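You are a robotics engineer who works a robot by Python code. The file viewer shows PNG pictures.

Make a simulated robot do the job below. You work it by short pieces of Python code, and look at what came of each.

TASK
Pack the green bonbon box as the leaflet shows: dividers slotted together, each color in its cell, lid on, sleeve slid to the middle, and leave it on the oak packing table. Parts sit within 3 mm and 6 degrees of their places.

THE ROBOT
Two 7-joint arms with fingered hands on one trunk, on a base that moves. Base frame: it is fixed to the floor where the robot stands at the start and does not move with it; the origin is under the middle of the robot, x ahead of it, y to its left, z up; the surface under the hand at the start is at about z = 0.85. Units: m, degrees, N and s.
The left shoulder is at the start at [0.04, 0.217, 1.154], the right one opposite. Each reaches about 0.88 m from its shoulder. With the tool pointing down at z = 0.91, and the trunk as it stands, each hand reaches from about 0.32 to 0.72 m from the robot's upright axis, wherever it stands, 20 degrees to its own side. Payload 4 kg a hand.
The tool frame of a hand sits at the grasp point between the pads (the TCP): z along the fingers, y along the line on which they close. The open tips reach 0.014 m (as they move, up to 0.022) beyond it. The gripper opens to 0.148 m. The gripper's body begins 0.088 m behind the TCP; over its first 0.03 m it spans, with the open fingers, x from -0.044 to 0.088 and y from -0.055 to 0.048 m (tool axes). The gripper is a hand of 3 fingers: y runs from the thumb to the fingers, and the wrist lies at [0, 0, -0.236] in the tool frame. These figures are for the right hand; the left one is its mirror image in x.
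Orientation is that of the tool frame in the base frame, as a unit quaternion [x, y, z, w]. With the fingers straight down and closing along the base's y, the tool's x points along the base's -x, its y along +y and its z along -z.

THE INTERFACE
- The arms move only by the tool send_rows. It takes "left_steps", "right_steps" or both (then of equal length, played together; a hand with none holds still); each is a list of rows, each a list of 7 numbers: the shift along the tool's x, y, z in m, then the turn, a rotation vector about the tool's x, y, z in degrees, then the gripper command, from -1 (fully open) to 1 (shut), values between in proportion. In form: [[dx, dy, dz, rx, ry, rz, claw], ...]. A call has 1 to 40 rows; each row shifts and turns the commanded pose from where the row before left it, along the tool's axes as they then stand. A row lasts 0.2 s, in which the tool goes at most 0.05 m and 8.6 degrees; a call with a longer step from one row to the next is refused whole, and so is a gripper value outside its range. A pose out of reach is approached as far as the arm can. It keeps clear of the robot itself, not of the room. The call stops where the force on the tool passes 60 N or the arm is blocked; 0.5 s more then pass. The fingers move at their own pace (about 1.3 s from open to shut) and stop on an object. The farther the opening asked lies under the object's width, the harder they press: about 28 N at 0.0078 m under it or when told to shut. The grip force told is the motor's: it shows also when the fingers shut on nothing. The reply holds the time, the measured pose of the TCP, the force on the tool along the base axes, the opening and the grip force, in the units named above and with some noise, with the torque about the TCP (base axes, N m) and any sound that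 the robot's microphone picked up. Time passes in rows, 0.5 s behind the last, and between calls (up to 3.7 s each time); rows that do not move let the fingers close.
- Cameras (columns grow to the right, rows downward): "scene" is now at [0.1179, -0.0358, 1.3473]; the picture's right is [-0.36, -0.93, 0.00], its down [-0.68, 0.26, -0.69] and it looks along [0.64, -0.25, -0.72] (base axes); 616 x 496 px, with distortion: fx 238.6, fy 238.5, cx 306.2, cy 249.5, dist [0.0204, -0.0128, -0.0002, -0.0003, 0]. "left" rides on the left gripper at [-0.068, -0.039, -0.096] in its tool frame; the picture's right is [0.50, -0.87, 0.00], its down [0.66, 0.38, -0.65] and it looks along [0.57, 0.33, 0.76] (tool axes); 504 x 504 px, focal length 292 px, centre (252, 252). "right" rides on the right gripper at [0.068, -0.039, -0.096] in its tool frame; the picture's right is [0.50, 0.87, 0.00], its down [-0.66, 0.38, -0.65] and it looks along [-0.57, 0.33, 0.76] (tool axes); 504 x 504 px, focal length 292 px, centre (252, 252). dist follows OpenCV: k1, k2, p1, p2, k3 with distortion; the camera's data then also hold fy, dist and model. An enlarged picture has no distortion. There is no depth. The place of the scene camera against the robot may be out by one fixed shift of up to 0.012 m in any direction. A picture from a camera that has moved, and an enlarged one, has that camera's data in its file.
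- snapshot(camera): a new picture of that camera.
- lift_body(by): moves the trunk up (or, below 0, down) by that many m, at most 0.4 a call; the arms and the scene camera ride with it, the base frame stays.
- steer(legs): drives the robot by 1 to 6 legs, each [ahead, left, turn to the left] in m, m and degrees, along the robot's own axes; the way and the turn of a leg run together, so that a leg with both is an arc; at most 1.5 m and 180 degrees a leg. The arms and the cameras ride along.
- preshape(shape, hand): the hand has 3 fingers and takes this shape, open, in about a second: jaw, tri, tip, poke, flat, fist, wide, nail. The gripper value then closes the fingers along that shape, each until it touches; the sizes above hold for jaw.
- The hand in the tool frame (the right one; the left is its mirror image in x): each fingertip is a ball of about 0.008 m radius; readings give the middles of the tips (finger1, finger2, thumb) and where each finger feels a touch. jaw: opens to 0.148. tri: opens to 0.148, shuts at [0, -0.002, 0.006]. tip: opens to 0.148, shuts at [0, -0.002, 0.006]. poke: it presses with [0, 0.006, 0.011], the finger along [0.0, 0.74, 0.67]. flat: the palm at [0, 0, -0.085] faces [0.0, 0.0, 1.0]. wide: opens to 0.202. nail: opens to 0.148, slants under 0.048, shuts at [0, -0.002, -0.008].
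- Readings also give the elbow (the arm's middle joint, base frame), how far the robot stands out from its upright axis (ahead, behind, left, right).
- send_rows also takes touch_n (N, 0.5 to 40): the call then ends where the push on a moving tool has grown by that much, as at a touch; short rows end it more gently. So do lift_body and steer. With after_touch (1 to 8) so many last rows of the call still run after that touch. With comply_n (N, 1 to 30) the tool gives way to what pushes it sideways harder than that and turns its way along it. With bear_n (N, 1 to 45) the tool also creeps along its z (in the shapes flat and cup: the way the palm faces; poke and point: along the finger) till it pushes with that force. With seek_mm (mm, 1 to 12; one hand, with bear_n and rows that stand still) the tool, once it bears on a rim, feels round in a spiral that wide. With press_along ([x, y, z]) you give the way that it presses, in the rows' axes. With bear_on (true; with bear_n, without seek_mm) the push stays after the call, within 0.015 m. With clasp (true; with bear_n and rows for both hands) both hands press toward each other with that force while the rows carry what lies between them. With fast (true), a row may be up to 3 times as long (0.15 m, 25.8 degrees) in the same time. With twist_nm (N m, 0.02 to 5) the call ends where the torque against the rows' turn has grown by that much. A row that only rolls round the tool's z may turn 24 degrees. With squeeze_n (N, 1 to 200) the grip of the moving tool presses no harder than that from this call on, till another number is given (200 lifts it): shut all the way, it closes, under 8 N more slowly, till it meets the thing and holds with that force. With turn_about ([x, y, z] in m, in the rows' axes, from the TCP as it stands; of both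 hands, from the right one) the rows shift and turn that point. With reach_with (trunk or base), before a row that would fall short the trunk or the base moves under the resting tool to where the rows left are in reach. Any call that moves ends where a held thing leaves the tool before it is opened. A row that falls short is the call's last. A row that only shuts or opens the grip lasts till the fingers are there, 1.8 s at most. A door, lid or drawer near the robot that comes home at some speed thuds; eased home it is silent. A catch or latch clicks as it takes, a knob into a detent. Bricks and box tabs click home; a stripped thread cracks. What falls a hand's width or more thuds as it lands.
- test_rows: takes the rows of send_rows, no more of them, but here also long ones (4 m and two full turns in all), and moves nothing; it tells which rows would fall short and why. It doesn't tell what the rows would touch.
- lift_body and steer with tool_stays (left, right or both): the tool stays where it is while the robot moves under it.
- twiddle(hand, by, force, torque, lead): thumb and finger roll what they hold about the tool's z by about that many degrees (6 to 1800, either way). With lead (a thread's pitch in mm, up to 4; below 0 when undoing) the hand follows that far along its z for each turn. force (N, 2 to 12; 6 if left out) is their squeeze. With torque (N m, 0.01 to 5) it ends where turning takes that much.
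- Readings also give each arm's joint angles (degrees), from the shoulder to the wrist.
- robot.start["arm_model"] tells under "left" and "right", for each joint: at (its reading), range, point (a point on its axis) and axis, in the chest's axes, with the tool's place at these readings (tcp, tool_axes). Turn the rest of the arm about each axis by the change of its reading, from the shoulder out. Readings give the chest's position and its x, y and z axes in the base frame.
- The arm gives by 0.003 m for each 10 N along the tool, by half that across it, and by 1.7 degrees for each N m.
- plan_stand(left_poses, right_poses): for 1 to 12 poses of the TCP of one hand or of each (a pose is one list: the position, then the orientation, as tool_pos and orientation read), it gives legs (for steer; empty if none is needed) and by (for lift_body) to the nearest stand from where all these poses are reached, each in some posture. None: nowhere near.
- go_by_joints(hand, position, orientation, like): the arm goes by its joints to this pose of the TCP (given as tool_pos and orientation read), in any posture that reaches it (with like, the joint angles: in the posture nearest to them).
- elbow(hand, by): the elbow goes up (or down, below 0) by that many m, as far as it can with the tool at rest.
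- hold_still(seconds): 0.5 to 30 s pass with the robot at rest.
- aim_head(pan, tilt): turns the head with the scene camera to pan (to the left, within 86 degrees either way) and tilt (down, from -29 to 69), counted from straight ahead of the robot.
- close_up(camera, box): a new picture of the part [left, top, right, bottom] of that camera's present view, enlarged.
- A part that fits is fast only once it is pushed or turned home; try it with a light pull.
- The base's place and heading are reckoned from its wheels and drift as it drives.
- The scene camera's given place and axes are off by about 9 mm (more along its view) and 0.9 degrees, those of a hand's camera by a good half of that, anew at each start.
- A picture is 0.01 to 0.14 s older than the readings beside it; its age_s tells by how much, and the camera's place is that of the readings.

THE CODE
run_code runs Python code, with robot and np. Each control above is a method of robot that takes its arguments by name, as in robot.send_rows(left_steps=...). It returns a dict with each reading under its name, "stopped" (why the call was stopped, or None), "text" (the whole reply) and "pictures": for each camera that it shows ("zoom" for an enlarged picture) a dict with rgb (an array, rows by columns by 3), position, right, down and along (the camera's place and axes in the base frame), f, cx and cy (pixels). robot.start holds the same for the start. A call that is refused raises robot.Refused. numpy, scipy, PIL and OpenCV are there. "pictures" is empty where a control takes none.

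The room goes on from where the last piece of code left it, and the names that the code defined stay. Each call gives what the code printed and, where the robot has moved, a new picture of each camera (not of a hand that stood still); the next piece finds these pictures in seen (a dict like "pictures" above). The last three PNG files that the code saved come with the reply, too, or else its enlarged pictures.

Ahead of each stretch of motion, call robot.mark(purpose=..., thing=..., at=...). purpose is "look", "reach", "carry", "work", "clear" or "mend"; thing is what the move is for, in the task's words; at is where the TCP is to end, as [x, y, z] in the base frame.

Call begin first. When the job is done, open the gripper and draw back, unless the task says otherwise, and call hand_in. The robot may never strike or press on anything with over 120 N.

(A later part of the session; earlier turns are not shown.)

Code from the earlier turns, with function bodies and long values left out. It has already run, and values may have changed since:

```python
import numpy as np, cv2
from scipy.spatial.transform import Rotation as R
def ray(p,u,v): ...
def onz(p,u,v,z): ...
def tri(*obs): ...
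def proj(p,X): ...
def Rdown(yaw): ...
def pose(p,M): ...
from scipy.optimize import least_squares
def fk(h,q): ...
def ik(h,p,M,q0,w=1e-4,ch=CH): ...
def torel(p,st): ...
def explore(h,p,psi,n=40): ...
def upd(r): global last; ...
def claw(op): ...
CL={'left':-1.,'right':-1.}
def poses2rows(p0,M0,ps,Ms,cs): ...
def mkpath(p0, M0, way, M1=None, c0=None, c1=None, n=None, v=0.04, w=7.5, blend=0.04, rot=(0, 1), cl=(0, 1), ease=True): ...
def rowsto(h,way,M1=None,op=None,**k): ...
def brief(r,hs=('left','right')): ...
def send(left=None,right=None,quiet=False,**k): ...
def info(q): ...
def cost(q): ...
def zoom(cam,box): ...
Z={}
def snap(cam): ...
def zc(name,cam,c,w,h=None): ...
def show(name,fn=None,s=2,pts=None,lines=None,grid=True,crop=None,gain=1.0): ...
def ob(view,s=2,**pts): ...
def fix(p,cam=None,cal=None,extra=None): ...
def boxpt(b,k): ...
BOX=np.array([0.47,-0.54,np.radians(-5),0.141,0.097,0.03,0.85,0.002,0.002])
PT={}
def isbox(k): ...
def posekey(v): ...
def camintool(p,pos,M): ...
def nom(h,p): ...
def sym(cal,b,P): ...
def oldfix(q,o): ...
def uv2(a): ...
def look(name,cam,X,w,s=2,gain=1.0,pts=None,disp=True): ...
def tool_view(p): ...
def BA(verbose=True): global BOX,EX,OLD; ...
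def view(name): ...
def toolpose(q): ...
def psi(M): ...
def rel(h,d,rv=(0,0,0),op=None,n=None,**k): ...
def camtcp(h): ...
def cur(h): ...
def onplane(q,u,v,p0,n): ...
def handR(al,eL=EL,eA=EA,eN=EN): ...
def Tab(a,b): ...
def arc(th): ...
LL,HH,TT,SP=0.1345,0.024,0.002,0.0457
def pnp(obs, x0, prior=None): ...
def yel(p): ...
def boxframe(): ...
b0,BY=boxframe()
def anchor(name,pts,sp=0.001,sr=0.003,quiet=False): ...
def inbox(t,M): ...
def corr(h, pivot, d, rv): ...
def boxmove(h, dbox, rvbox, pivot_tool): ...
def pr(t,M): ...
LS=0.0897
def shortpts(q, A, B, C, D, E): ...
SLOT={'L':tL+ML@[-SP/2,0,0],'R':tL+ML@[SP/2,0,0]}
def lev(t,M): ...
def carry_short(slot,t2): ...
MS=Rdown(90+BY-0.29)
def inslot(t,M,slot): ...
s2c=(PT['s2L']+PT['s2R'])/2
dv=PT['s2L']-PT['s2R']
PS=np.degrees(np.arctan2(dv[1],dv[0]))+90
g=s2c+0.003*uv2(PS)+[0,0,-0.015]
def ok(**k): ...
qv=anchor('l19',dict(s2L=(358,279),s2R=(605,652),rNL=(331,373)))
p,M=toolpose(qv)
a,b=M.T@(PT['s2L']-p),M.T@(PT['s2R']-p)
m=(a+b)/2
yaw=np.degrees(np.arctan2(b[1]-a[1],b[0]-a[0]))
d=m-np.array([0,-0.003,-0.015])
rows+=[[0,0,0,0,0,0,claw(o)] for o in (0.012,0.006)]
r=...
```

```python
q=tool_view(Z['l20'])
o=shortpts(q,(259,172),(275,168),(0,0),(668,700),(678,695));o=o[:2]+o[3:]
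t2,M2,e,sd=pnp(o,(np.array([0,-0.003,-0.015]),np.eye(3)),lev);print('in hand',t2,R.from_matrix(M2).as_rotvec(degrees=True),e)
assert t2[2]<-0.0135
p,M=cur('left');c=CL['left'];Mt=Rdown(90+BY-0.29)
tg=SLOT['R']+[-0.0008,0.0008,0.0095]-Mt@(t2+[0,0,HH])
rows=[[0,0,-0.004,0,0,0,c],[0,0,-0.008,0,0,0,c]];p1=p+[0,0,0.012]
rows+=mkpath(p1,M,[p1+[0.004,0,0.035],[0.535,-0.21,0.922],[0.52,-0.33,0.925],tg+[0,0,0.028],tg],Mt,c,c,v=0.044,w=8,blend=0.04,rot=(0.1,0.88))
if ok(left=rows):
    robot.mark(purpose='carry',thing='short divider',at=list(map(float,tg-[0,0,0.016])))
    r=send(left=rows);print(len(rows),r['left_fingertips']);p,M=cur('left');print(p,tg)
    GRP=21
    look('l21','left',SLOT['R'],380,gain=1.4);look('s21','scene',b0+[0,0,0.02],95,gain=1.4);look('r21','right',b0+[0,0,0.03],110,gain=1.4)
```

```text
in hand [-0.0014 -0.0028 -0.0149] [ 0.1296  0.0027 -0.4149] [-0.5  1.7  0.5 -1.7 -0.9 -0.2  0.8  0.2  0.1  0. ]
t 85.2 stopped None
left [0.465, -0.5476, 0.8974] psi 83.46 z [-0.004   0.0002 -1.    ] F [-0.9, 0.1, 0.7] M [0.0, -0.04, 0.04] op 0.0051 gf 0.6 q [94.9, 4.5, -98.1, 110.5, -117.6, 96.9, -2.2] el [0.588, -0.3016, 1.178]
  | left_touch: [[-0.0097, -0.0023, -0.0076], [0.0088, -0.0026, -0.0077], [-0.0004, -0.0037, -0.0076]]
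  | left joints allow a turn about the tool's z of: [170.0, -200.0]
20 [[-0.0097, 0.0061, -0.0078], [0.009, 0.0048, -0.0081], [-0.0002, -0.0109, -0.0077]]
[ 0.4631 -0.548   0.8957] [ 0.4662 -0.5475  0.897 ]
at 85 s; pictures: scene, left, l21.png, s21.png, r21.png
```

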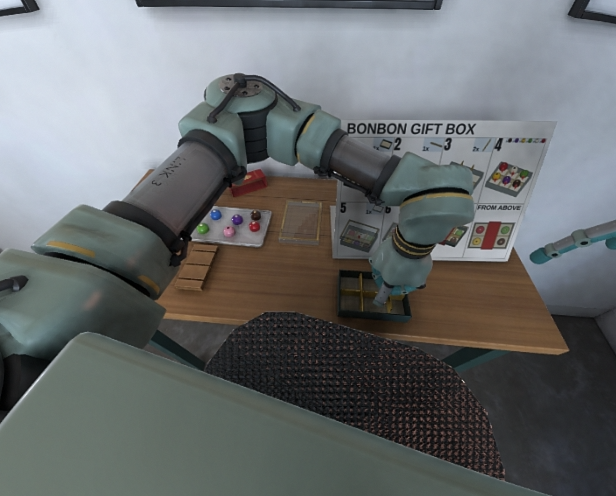

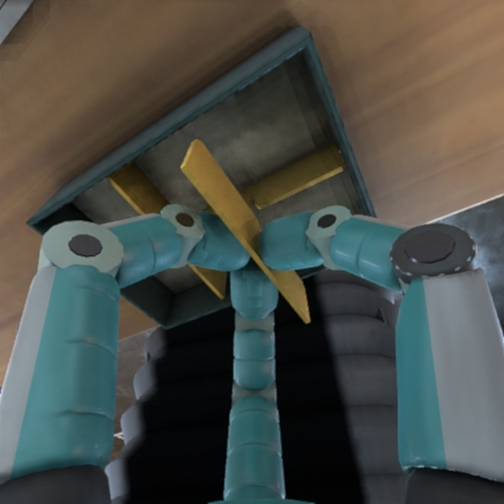

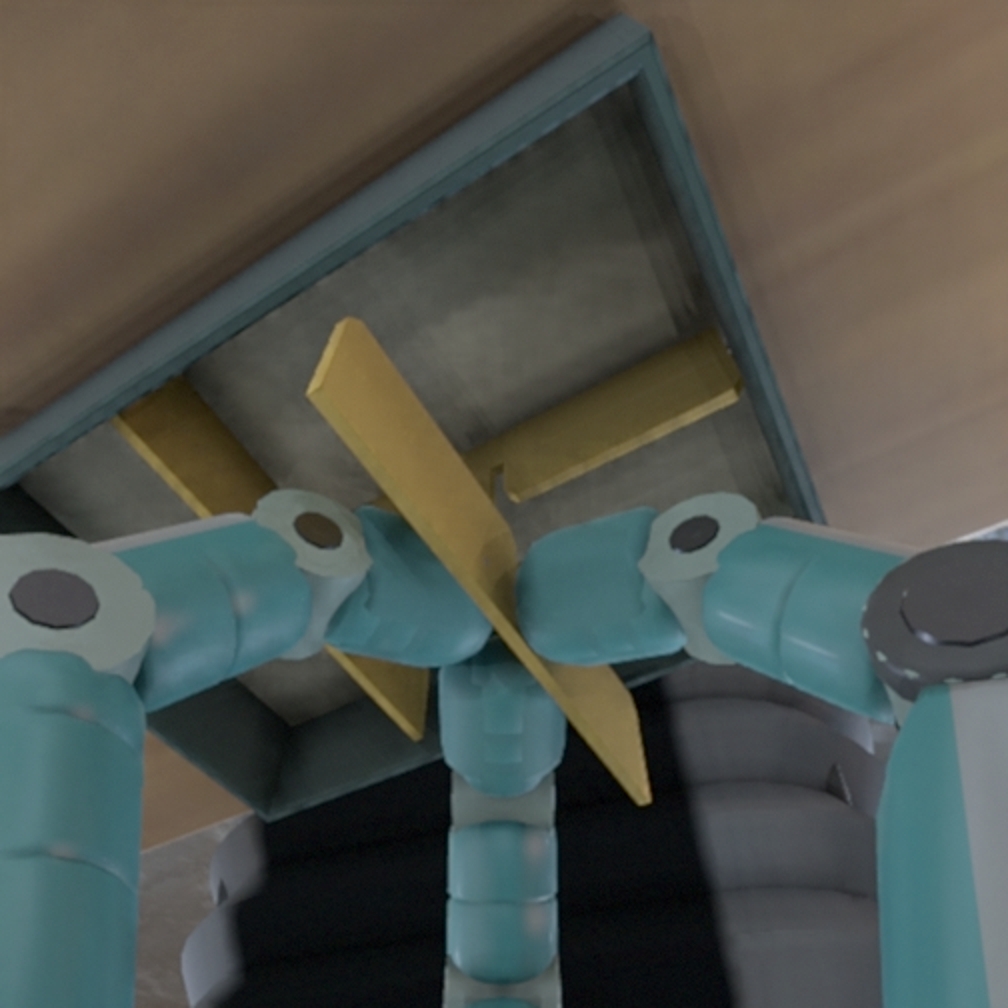

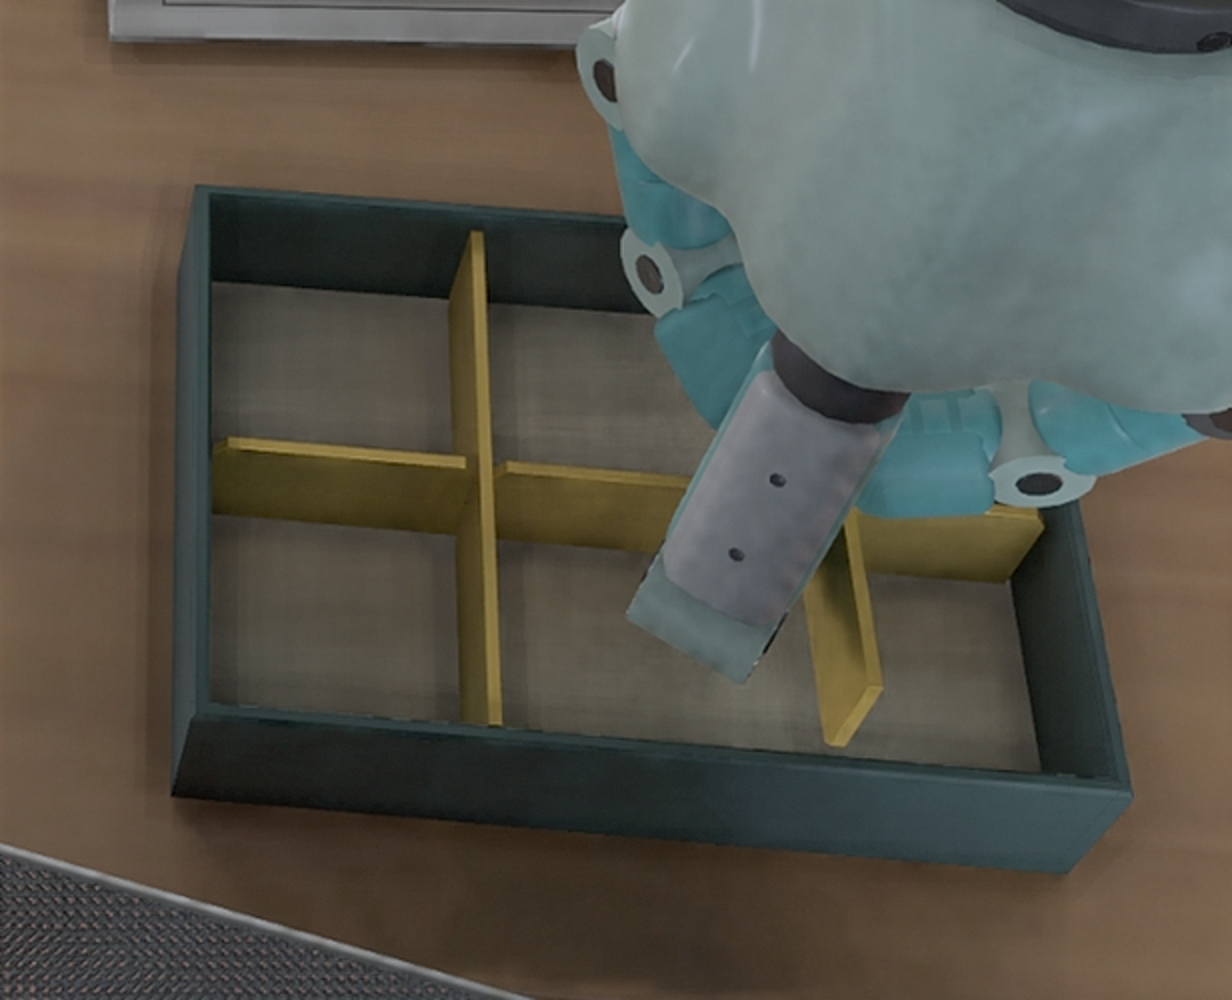

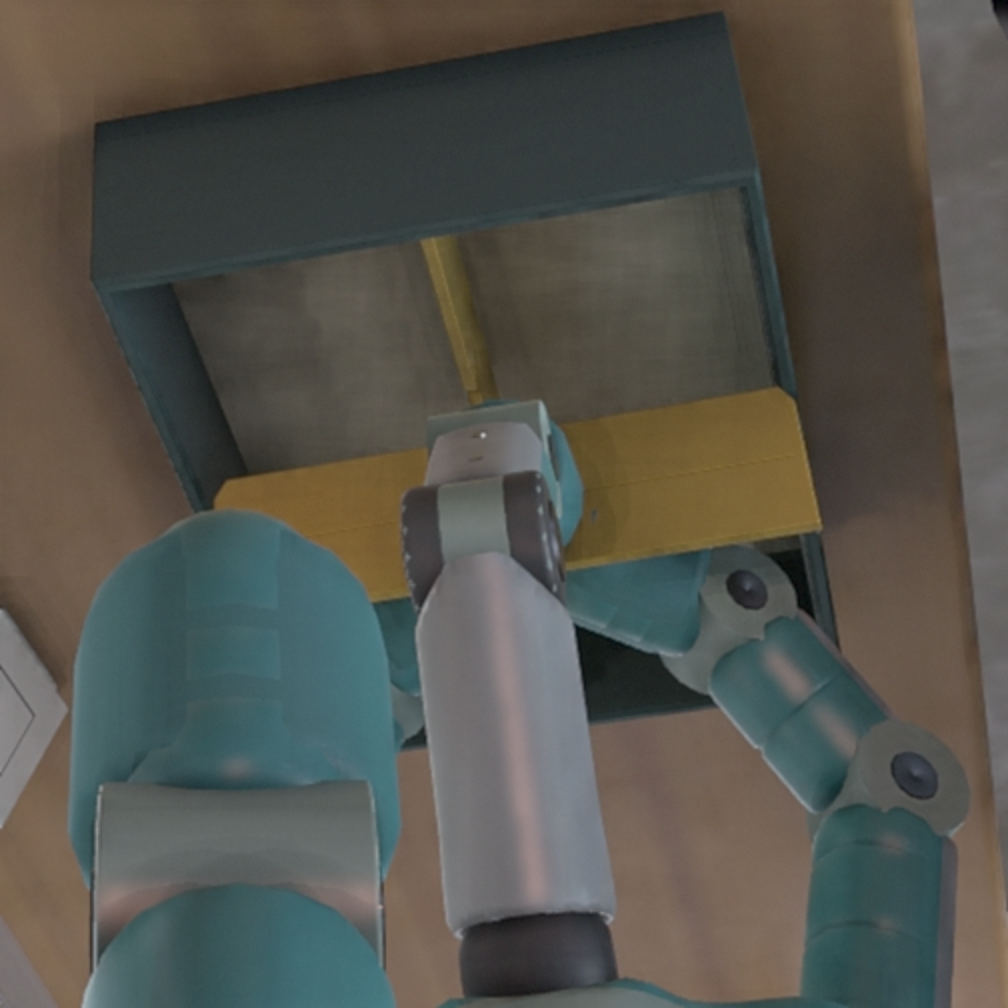

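```python
qs=anchor('s21',dict(bTFL=(195,184),bTNL=(193,714),bBNL=(171,796),bBNR=(1067,873),bTNR=(1133,796),leafBL=(109,39)))
qr=anchor('r21',dict(bBFR=(95,124),bBNR=(723,13),bTFR=(91,283),bTNR=(759,172),leafBL=(67,711)))
ql=anchor('l21',dict(bTFR=(655,38),bBFR=(622,13),bTNL=(267,821),bINL=(293,727),sRb=(497,467),sRm2=(519,502)),sp=0.0015,sr=0.005)
o=[(qs,(LS/2,.001,0),(869,687)),(qs,(LS/2,-.001,0),(883,688)),(qs,(LS/2,0,HH-.003),(839,745)),
   (qr,(LS/2,.001,0),(823,530)),(qr,(LS/2-.002,-.001,HH),(780,387)),(qr,(LS/2,-.001,HH-.003),(796,401)),(qr,(-LS/2+.002,-.001,HH),(227,480)),(qr,(-LS/2,-.001,HH-.003),(214,499)),
   (ql,(-LS/2,.001,0),(306,396)),(ql,(-LS/2,-.001,0),(319,391)),(ql,(LS/2,.001,0),(640,806)),(ql,(LS/2,-.001,0),(652,802)),(ql,(-LS/2+.002,-.001,HH),(361,321))]
t,M,e,sd=pnp(o,(SLOT['R']+[0,0,0.033],MS));print(e,sd);print('top',inslot(t,M,'R'),'bottom',inslot(t+M@[0,0,HH],M,'R')[0])
p,Mh=toolpose(ql);print('hand',inslot(p,Mh,'R'),'in hand',Mh.T@(t-p),R.from_matrix(Mh.T@M).as_rotvec(degrees=True))
print('long now',[inbox(onz(qs,u/2,v/2,BOX[6]+0.0277),np.eye(3))[0] for u,v in((229,437),(464,457),(1036,508))])
```

```text
s21 extra [-0.4  0.5 -0.   1.8  0.7  1.5] res [ 0.2  0.2 -0.7  1.   0.2 -0.1 -0.5 -0.1  0.2 -0.3  0.7 -0.6]
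r21 extra [ 0.4  0.7  0.9 -0.8  0.2  1.5] res [ 0.5  0.4  0.4  0.3  0.2  0.1 -0.6 -0.4 -0.4 -0.3]
l21 extra [ 0.1 -0.6 -1.  -0.9  4.1 -0.7] res [-0.  -1.1  0.2  1.   0.9 -0.3 -0.4 -0.2 -0.2 -0.3 -0.4  1.1]
[-0.2 -1.2 -0.1 -1.4  0.2  0.1 -1.1  0.3 -1.3 -0.  -0.9  0.2  1.  -0.1  1.4 -0.3  0.4  1.5  0.7 -0.2  0.1 -1.2 -0.7 -0.9  1.1  1.7] [0.0001 0.0001 0.0002 0.0093 0.0032 0.0026]
top (array([ 0.0033, -0.0007, -0.0318]), array([ 1.0224,  0.3264, -2.0322])) bottom [ 0.0034 -0.0012 -0.0078]
hand (array([ 0.0047,  0.0016, -0.0178]), array([ 0.096 ,  0.4503, -0.2624])) in hand [-0.0013 -0.0023 -0.014 ] [ 0.9336 -0.1232 -1.7661]
long now [array([-0.0646, -0.0019, -0.0277]), array([-0.0264, -0.0017, -0.0277]), array([ 0.0651, -0.0006, -0.0277])]
at 85 s; pictures: none, as the robot has not moved
```

```python
c=CL['left']
rows=[[-0.002,0.0002,0.0005,-0.2,-0.15,0.8,c],[-0.0016,0.0002,0.0015,-0.2,-0.15,0.7,c],[0,0,0.0035,0,0,0,c]]
r=send(left=rows);print(r['left_fingertips'])
GRP=22
zc('l22','left',(249,233),380);Z['l22']['grp']=22;show('l22',gain=1.4);look('s22','scene',b0+[0,0,0.02],95,gain=1.4);look('r22','right',b0+[0,0,0.03],110,gain=1.4)
```

```text
t 86.2 stopped None
left [0.4706, -0.5468, 0.8904] psi 82.09 z [ 0.0007  0.01   -1.    ] F [0.0, 0.3, 0.8] M [0.01, 0.04, 0.01] op 0.0051 gf 0.9 q [94.9, 4.5, -99.2, 109.5, -117.6, 96.6, -4.6] el [0.5895, -0.2964, 1.1755]
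  | left_touch: [[-0.0103, -0.0017, -0.0087], [0.0075, -0.0015, -0.0083], [-0.0002, -0.0038, -0.0079]]
  | left joints allow a turn about the tool's z of: [170.0, -210.0]
[[-0.0097, 0.0061, -0.0078], [0.009, 0.0048, -0.0081], [-0.0002, -0.0109, -0.0077]]
at 86 s; pictures: scene, left, l22.png, s22.png, r22.png
```

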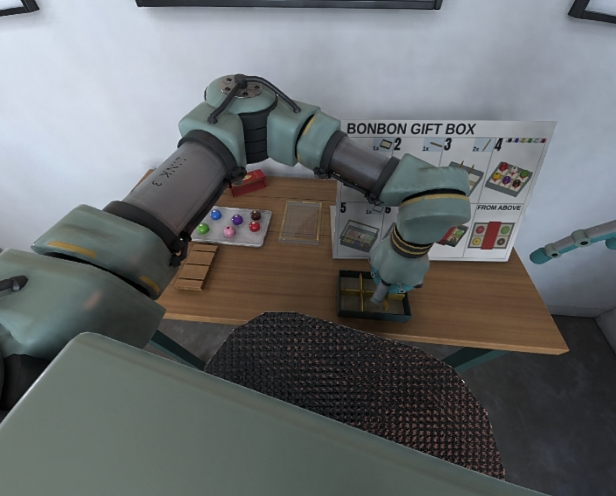

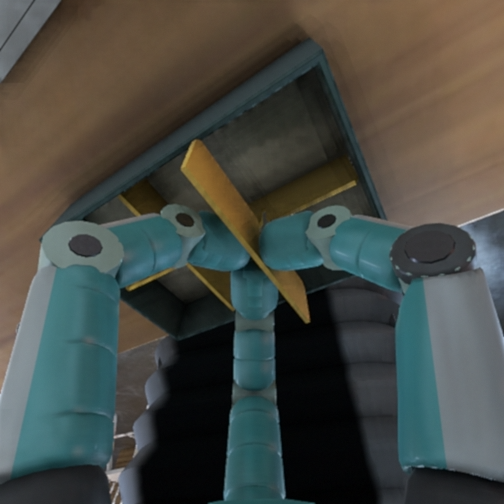

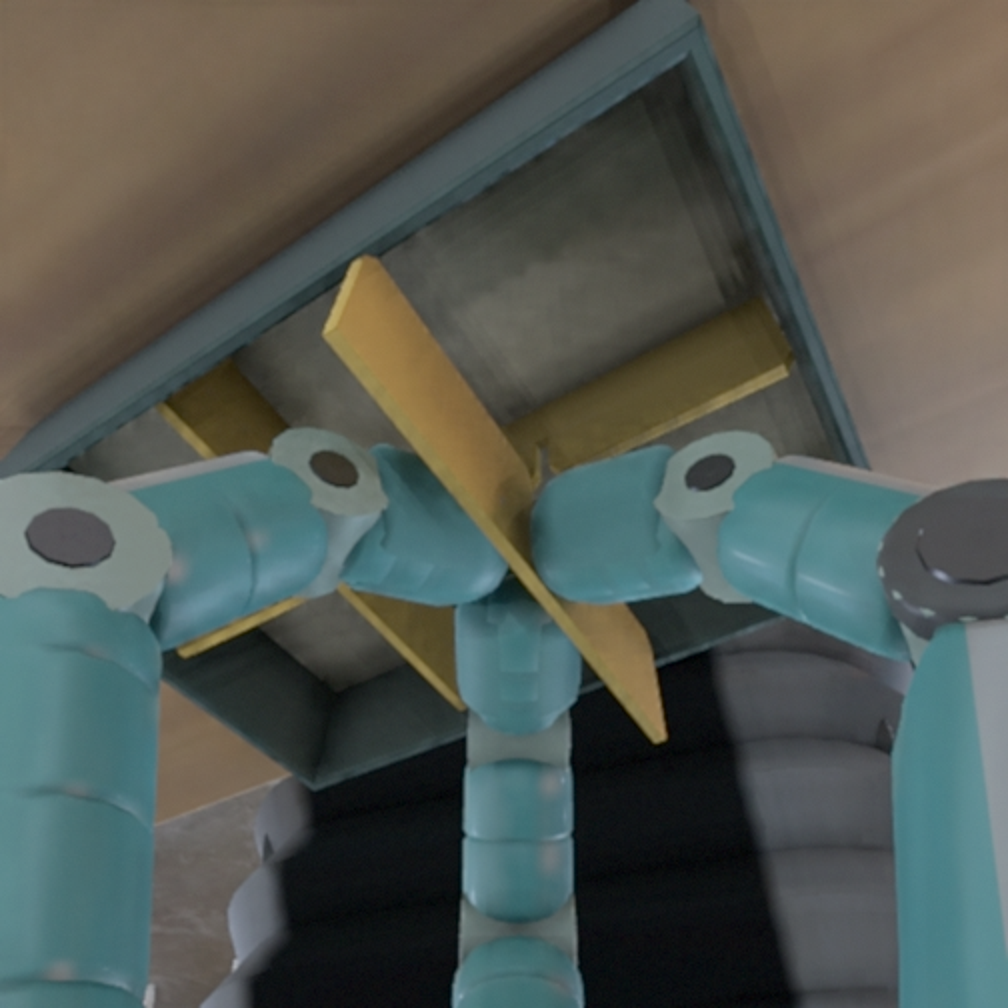

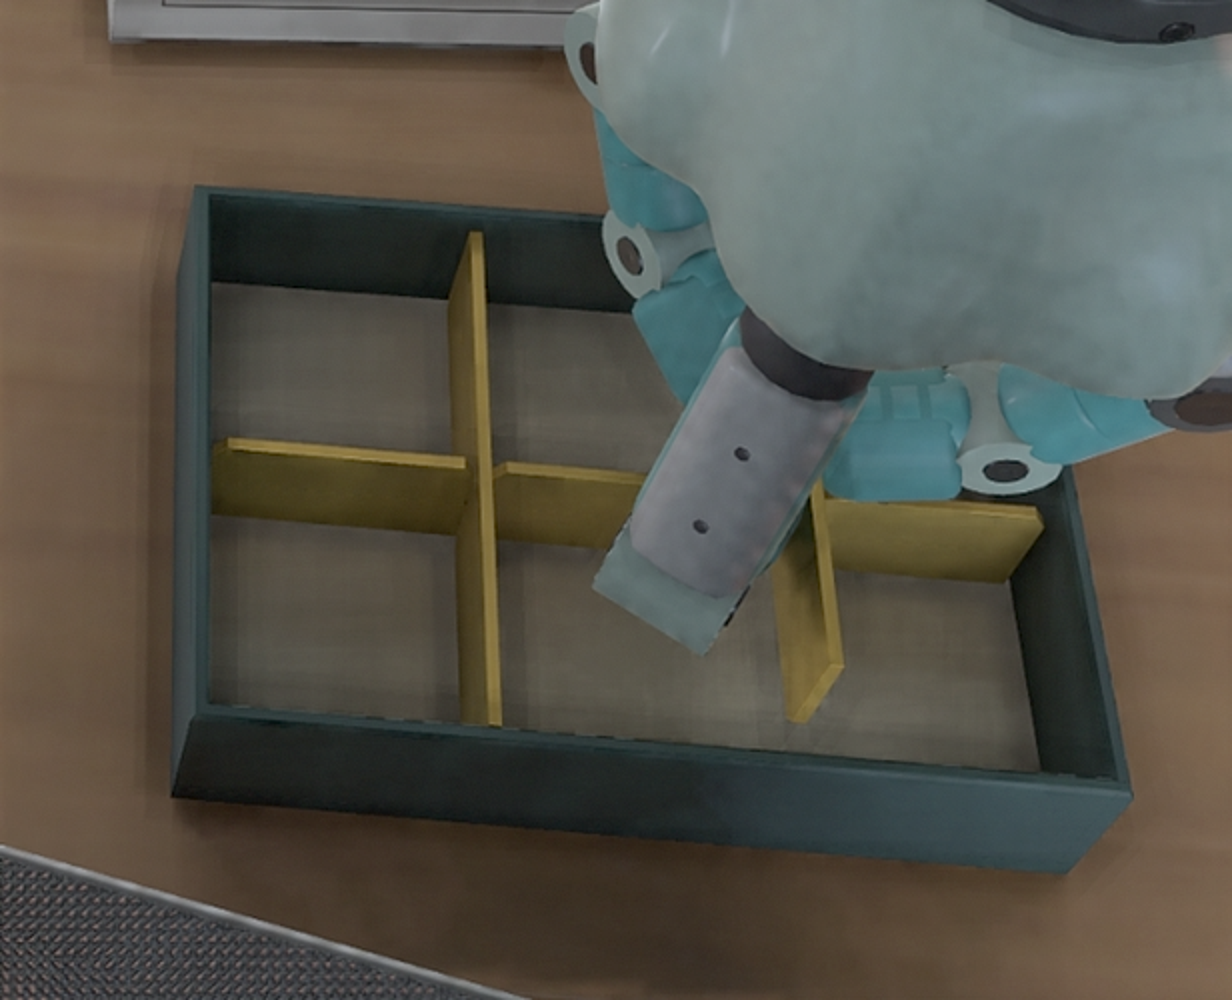

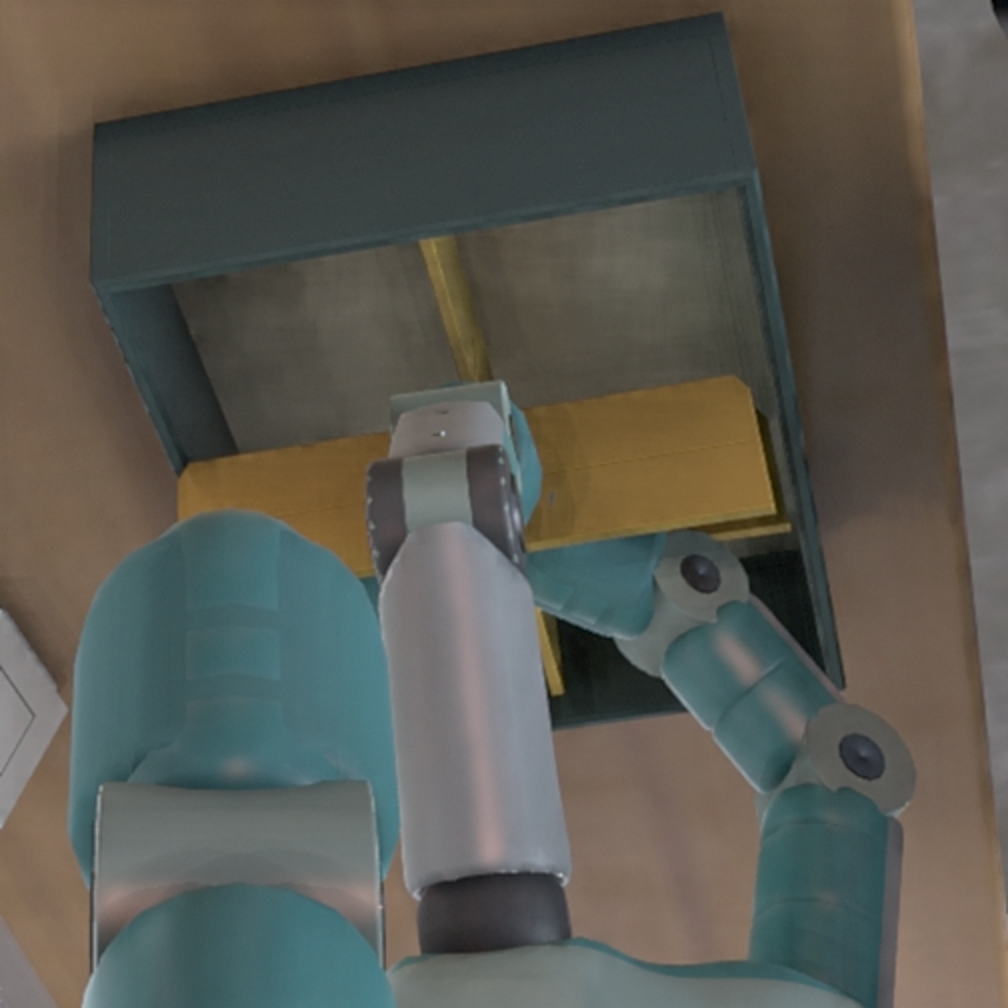

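```python
ql=anchor('l22',dict(bTFR=(701,14),bTNL=(315,789),bINL=(334,693),sRb=(542,446)),sp=0.0015,sr=0.005)
o=[(qs,(LS/2,.001,0),(831,665)),(qs,(LS/2,-.001,0),(845,666)),(qs,(LS/2,0,HH-.003),(799,722)),
   (qr,(LS/2,.001,0),(776,514)),(qr,(LS/2-.002,-.001,HH),(735,375)),(qr,(LS/2,-.001,HH-.003),(751,388)),(qr,(-LS/2+.002,-.001,HH),(190,465)),(qr,(-LS/2,-.001,HH-.003),(178,483)),
   (ql,(-LS/2,.001,0),(322,335)),(ql,(-LS/2,-.001,0),(335,330)),(ql,(LS/2,.001,0),(655,744)),(ql,(LS/2,-.001,0),(667,740)),(ql,(-LS/2+.002,-.001,HH),(377,258))]
t,M,e,sd=pnp(o,(SLOT['R']+[0,0,0.028],MS));print(e,sd);print('top',inslot(t,M,'R'),'bottom',inslot(t+M@[0,0,HH],M,'R')[0])
p,Mh=toolpose(ql);print('hand',inslot(p,Mh,'R'),'in hand',Mh.T@(t-p),R.from_matrix(Mh.T@M).as_rotvec(degrees=True))
print(inslot(*cur('left'),'R'))
```

```text
l22 extra [ 0.6 -0.6  0.8 -5.1 -4.  -2.6] res [ 0.5  0.7 -0.6  1.   1.1  0.5 -1.1 -2.2]
[-0.2 -0.8 -0.3 -0.6 -0.2 -0.5 -0.5 -0.9 -1.3 -0.2 -1.1  0.1  0.2 -0.9  0.1 -1.   0.1  1.6  0.7 -0.3  0.6  0.5 -0.2  0.7 -0.1  1.5] [0.0001 0.0001 0.0002 0.0092 0.0033 0.0026]
top (array([-0.0025,  0.0006, -0.0265]), array([-0.6747, -0.8218,  0.2252])) bottom [-0.0029  0.0009 -0.0025]
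hand (array([-0.0008,  0.0038, -0.011 ]), array([-0.9   ,  0.0369,  1.474 ])) in hand [-0.0018 -0.0029 -0.0156] [ 0.2147 -0.8517 -1.2555]
(array([-0.0013,  0.0036, -0.0116]), array([-0.519 , -0.0741,  1.44  ]))
at 86 s; pictures: none, as the robot has not moved
```

```python
c=CL['left']
robot.mark(purpose='work',thing='short divider',at=[0.4675,-0.548,0.880])
rows=[[0.0026,-0.0005,0,0.3,0.3,-0.1,c],[0,0,0.0005,0,0,0,c],[0,0,0.001,0,0,0,c],[0,0,0.003,0,0,0,c],[0,0,0.003,0,0,0,c],[0,0,0.002,0,0,0,c]]
r=send(left=rows,touch_n=3);print(r['left_fingertips'])
GRP=23
zc('l23','left',(249,233),380);Z['l23']['grp']=23;show('l23',gain=1.4);look('s23','scene',b0+[0,0,0.02],95,gain=1.4);look('r23','right',b0+[0,0,0.03],110,gain=1.4)
print(inslot(*cur('left'),'R'))
```

```text
t 87.8 stopped None
left [0.469, -0.5474, 0.8836] psi 81.98 z [-0.0019  0.0021 -1.    ] F [-0.1, 0.3, -0.4] M [-0.03, 0.01, 0.01] op 0.0051 gf 0.7 q [94.0, 4.5, -99.7, 109.8, -118.6, 95.8, -3.7] el [0.587, -0.3022, 1.1714]
  | left_touch: [[-0.0095, -0.0024, -0.0079], [0.0084, -0.0031, -0.0086], [-0.001, -0.0039, -0.0082]]
  | left joints allow a turn about the tool's z of: [170.0, -210.0]
[[-0.0097, 0.0061, -0.0078], [0.009, 0.0048, -0.0081], [-0.0002, -0.0109, -0.0077]]
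(array([-0.0002,  0.0032, -0.0035]), array([-0.1326, -0.1659,  1.3306]))
at 88 s; pictures: scene, left, l23.png, s23.png, r23.png
```

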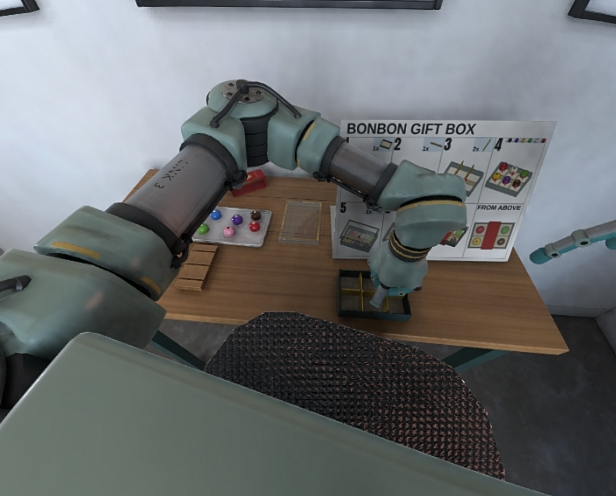

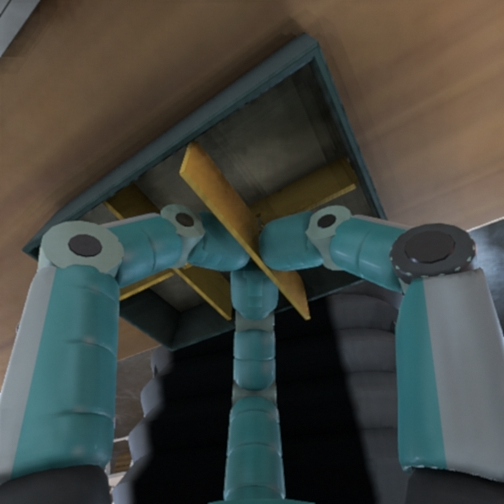

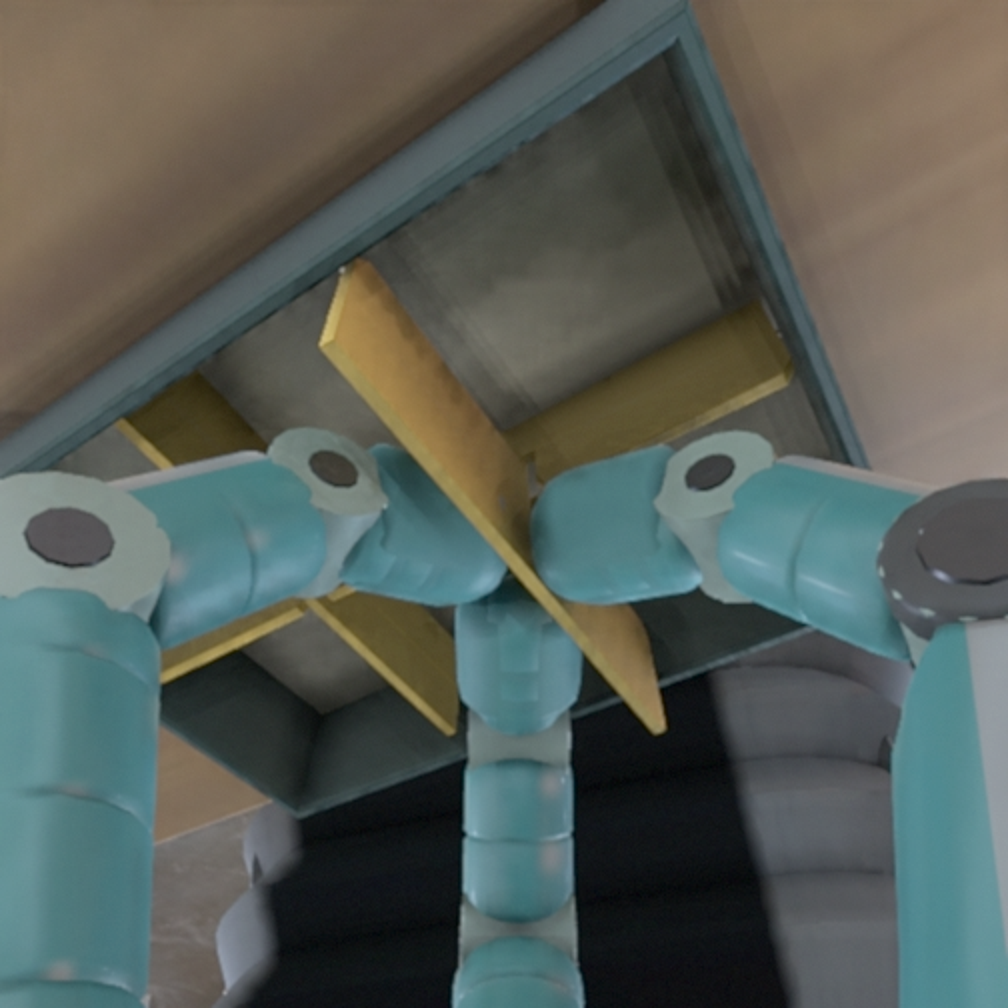

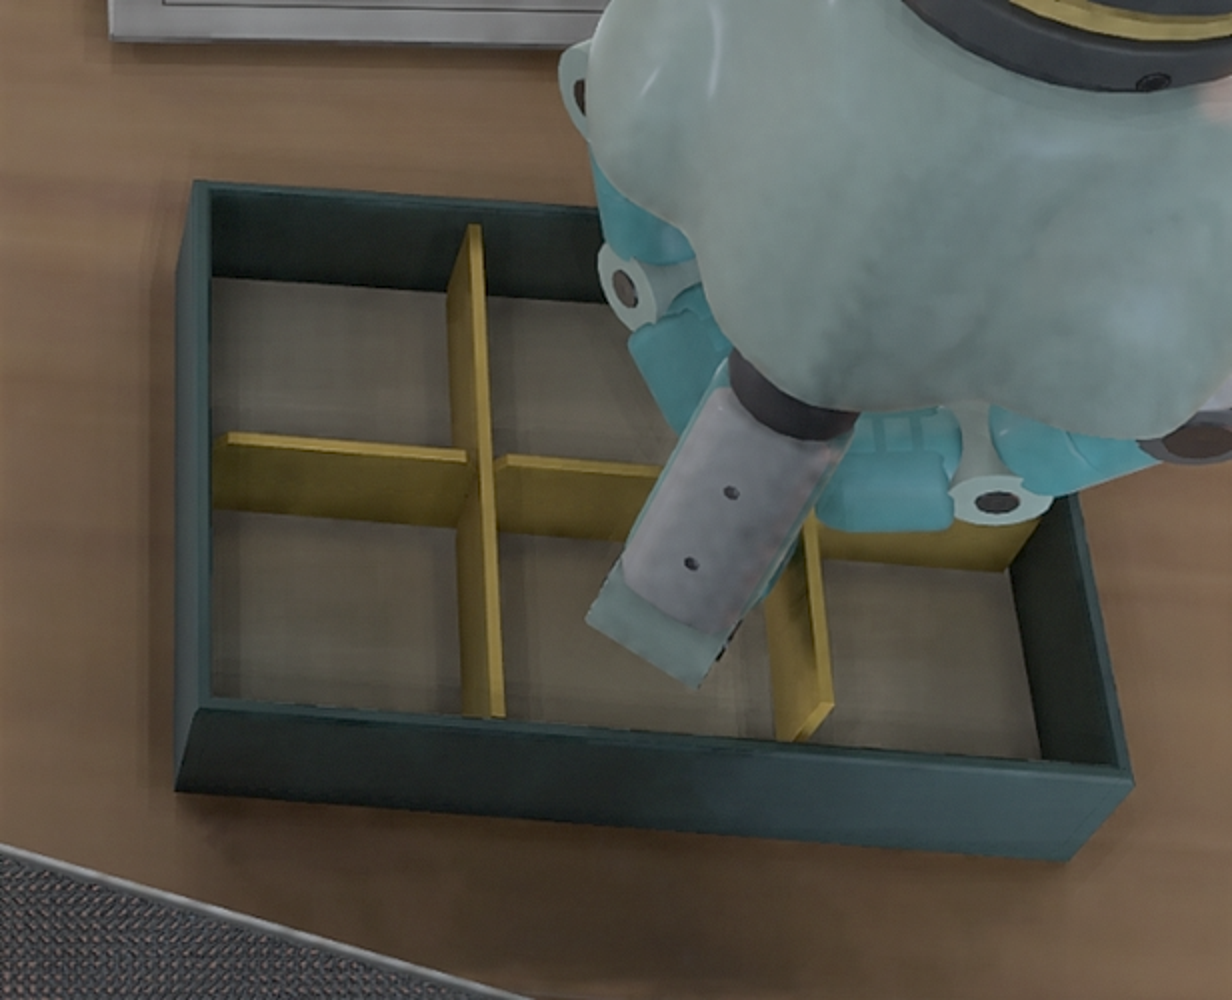

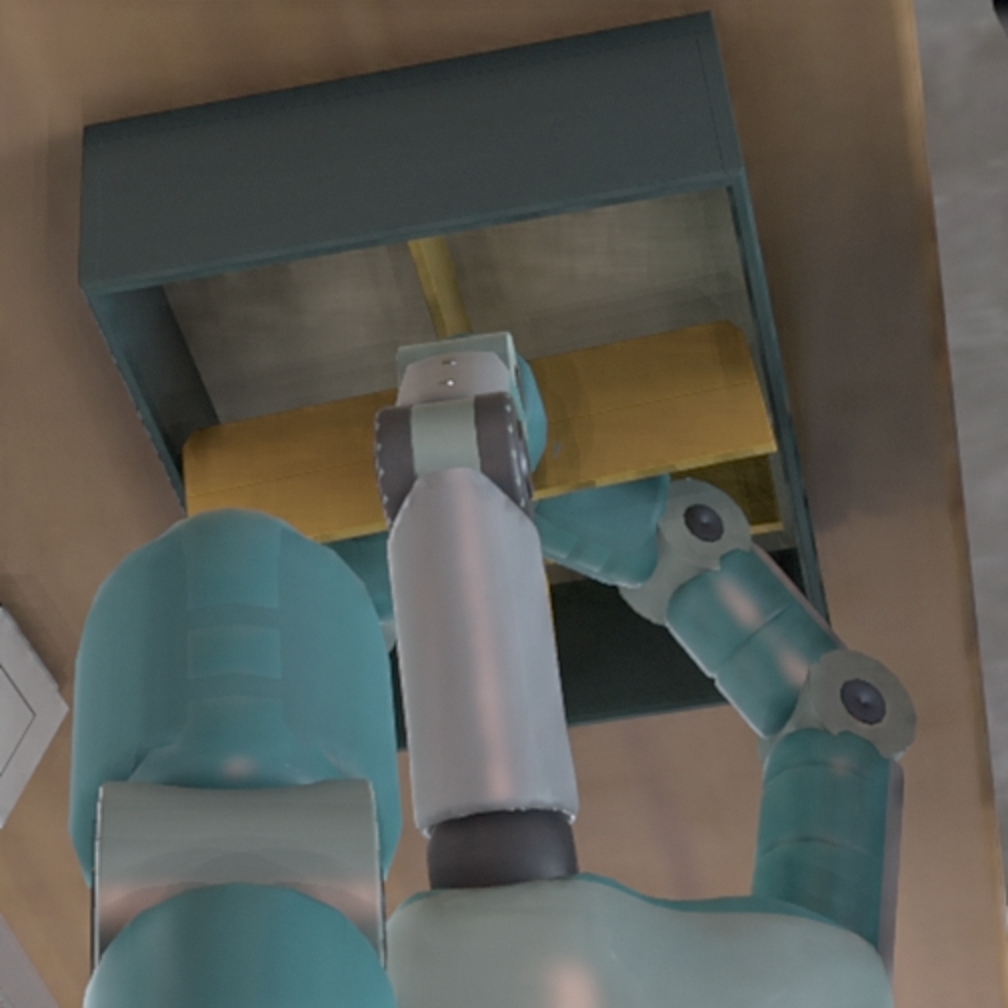

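```python
def refit_box(obs):
    global BOX,b0,BY
    def f(x):
        b=BOX.copy();b[:3]=x;return np.concatenate([proj(q,boxpt(b,k))[0]-np.array(uv)/2 for q,d in obs for k,uv in d.items()])
    s=least_squares(f,BOX[:3].copy(),x_scale=0.001);print('box moved',((s.x-BOX[:3])*[1000,1000,57.3]).round(2),s.fun.round(1));BOX[:3]=s.x;b0,BY=boxframe()
loc={k:inbox(v,np.eye(3))[0] for k,v in SLOT.items()};locp={k:inbox(PT[k],np.eye(3))[0] for k in('sRb','sLb','sRm1','sRm2')}
refit_box([(qs,dict(bTFL=(194,180),bTNL=(195,709),bBNL=(174,791),bBNR=(1069,860),bTNR=(1135,783))),(qr,dict(bBFR=(84,128),bBNR=(710,12),bTFR=(80,287),bTNR=(745,170)))])
def frombox(v): return b0+Rdown(180+BY)@np.array(v,float)
SLOT={k:frombox(v) for k,v in loc.items()};PT.update({k:frombox(v) for k,v in locp.items()});MS=Rdown(90+BY-0.29)
ql=anchor('l23',dict(bTNL=(299,818),bINL=(321,717),sRb=(528,456)),sp=0.0015,sr=0.005)
o=[(qs,(LS/2,.001,0),(820,704)),(qs,(LS/2,-.001,0),(834,705)),
   (qr,(LS/2,.001,0),(777,451)),(qr,(LS/2-.002,-.001,HH),(729,320)),(qr,(LS/2,-.001,HH-.003),(746,334)),(qr,(-LS/2+.002,-.001,HH),(196,431)),(qr,(-LS/2,-.001,HH-.003),(183,449)),
   (ql,(-LS/2,.001,0),(318,347)),(ql,(-LS/2,-.001,0),(332,342)),(ql,(LS/2,.001,0),(655,736)),(ql,(LS/2,-.001,0),(667,731))]
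t,M,e,sd=pnp(o,(SLOT['R']+[0,0,0.02],MS));print(e,sd);print('top',inslot(t,M,'R'),'bridge',inslot(t+M@[0,0,.012],M,'R')[0])
p,Mh=toolpose(ql);print('hand',inslot(p,Mh,'R'),'in hand',Mh.T@(t-p),R.from_matrix(Mh.T@M).as_rotvec(degrees=True))
```

```text
box moved [ 1.4  -0.36  0.41] [ 0.3 -0.1  0.1  0.8  0.4 -0.1 -0.7  0.6 -0.1  0.2  0.1 -0.2  0.2  0.7 -0.5 -0.5 -0.7  0.5]
l23 extra [ 0.3  0.3 -0.5 -0.7  1.6 -0.2] res [-0.3  0.4  0.5 -0.4 -0.1 -0. ]
[ 0.2 -0.8 -0.  -0.7 -1.1  0.3 -0.7  0.6 -0.8 -0.2  0.6 -0.5  1.5 -0.6  0.5  1.8  0.4 -0.2  0.3 -0.7 -0.6 -0.1] [0.0001 0.0001 0.0002 0.0154 0.0035 0.003 ]
top (array([ 0.0008,  0.0007, -0.0183]), array([-1.3524, -2.8021, -0.3183])) bridge [ 0.0002  0.001  -0.0063]
hand (array([ 0.0017,  0.003 , -0.0041]), array([-0.101 , -0.1029,  1.6771])) in hand [-0.0009 -0.0023 -0.0142] [-1.2927 -2.679  -1.9962]
at 88 s; pictures: none, as the robot has not moved
```

```python
c=CL['left'];o_=claw(0.0125)
rows=[[0,-0.0007,0.0014,0,0.5,0,c],[0,0,0.0013,0,0.5,0,c],[0,0,0,0,0,0,c],[0,0,0,0,0,0,c],[0,0,0,0,0,0,o_],[0,0,0,0,0,0,o_]]
r=send(left=rows);print(r['left_fingertips'])
GRP=24
zc('l24','left',(249,233),380);show('l24',s=1,gain=1.4);look('s24','scene',b0+[0,0,0.02],95,s=1,gain=1.4);look('r24','right',b0+[0,0,0.03],110,s=1,gain=1.4)
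```

```text
t 89.7 stopped None
left [0.4689, -0.5485, 0.8806] psi 81.97 z [-0.0155  0.0071 -0.9999] F [0.1, 0.6, 0.0] M [0.01, -0.02, -0.01] op 0.012 gf 0.0 q [93.4, 4.6, -99.7, 109.1, -118.0, 95.5, -4.6] el [0.5905, -0.2992, 1.1675]
  | left joints allow a turn about the tool's z of: [170.0, -210.0]
[[-0.0115, 0.0069, -0.0083], [0.0116, 0.0073, -0.008], [-0.0004, -0.0137, -0.008]]
at 90 s; pictures: scene, left, l24.png, s24.png, r24.png
```

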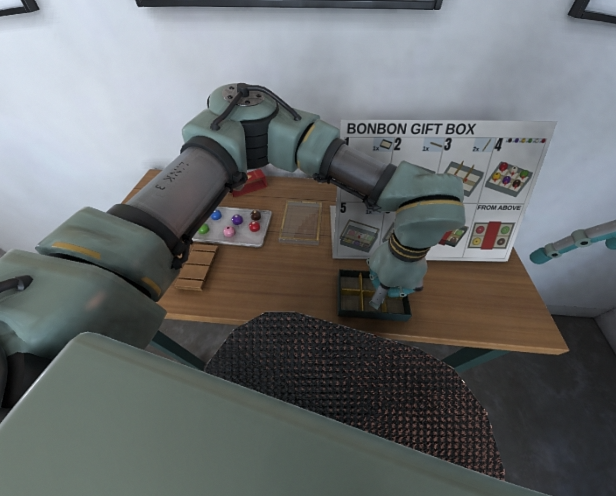

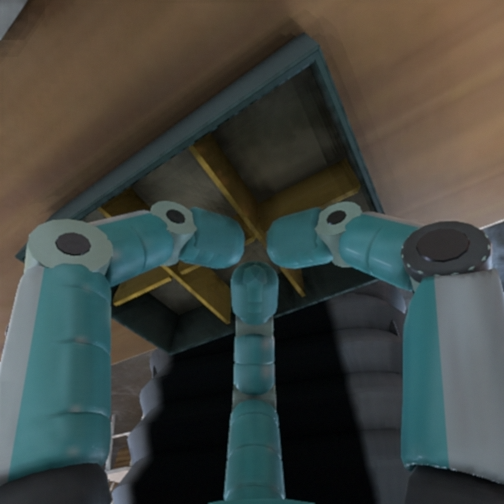

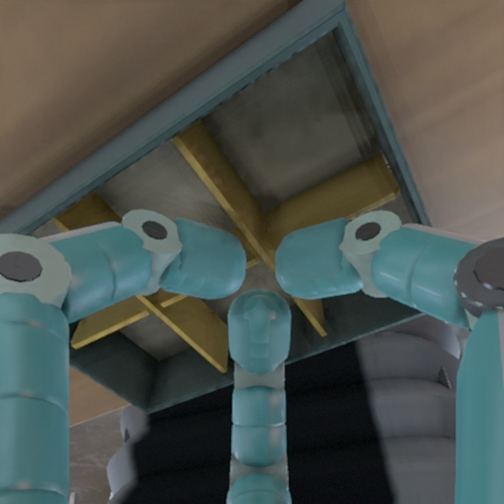

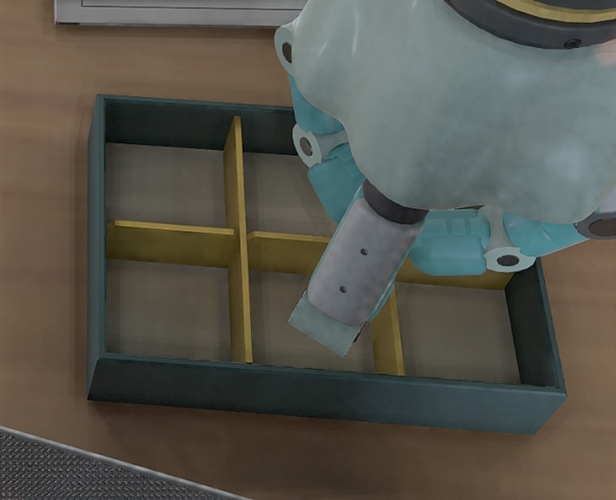

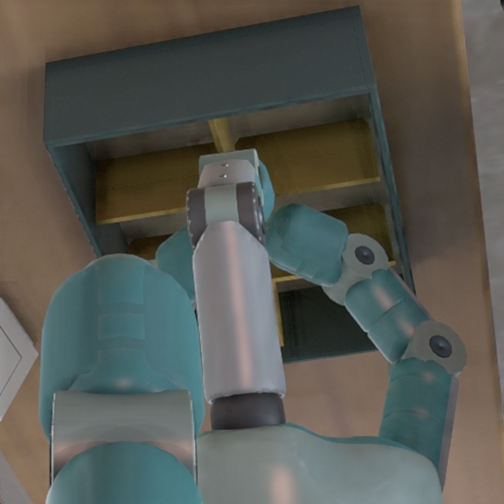

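```python
look('sb','scene',[0.70,-0.245,0.865],42,s=1,gain=1.3)
look('rb','right',[0.70,-0.245,0.865],50,s=1,gain=1.3)
def bonbon_lines(q,c,Rb,h1,z0):
    L=[];a=np.linspace(0,2*np.pi,25)
    for z,rr in((z0,Rb),(z0+h1,Rb)):
        P=proj(q,np.stack([c[0]+rr*np.cos(a),c[1]+rr*np.sin(a),a*0+z],1))-0.5;L+=[(P[i],P[i+1]) for i in range(0,24,2)]
    return L
qv=fix(Z['s3c'],extra=EX[('scene',3)])
print({k:PT[k] for k in('red','brown','purple','green','yellow','pink','blue')})
L=sum([bonbon_lines(qv,PT[k],0.014,0.012,0.8530) for k in('pink','green')],[])
show('s3c','ov',s=4,crop=(265,10,555,135),lines=L,gain=1.2)
```

```text
{'red': array([ 0.6829, -0.2516,  0.8752]), 'brown': array([ 0.7253, -0.2502,  0.8753]), 'purple': array([ 0.7093, -0.2012,  0.8753]), 'green': array([ 0.6777, -0.1151,  0.8754]), 'yellow': array([ 0.6855, -0.0686,  0.8753]), 'pink': array([ 0.666 , -0.1874,  0.8751]), 'blue': array([ 0.7296, -0.1376,  0.8752])}
at 90 s; pictures: sb.png, rb.png, ov.png
```

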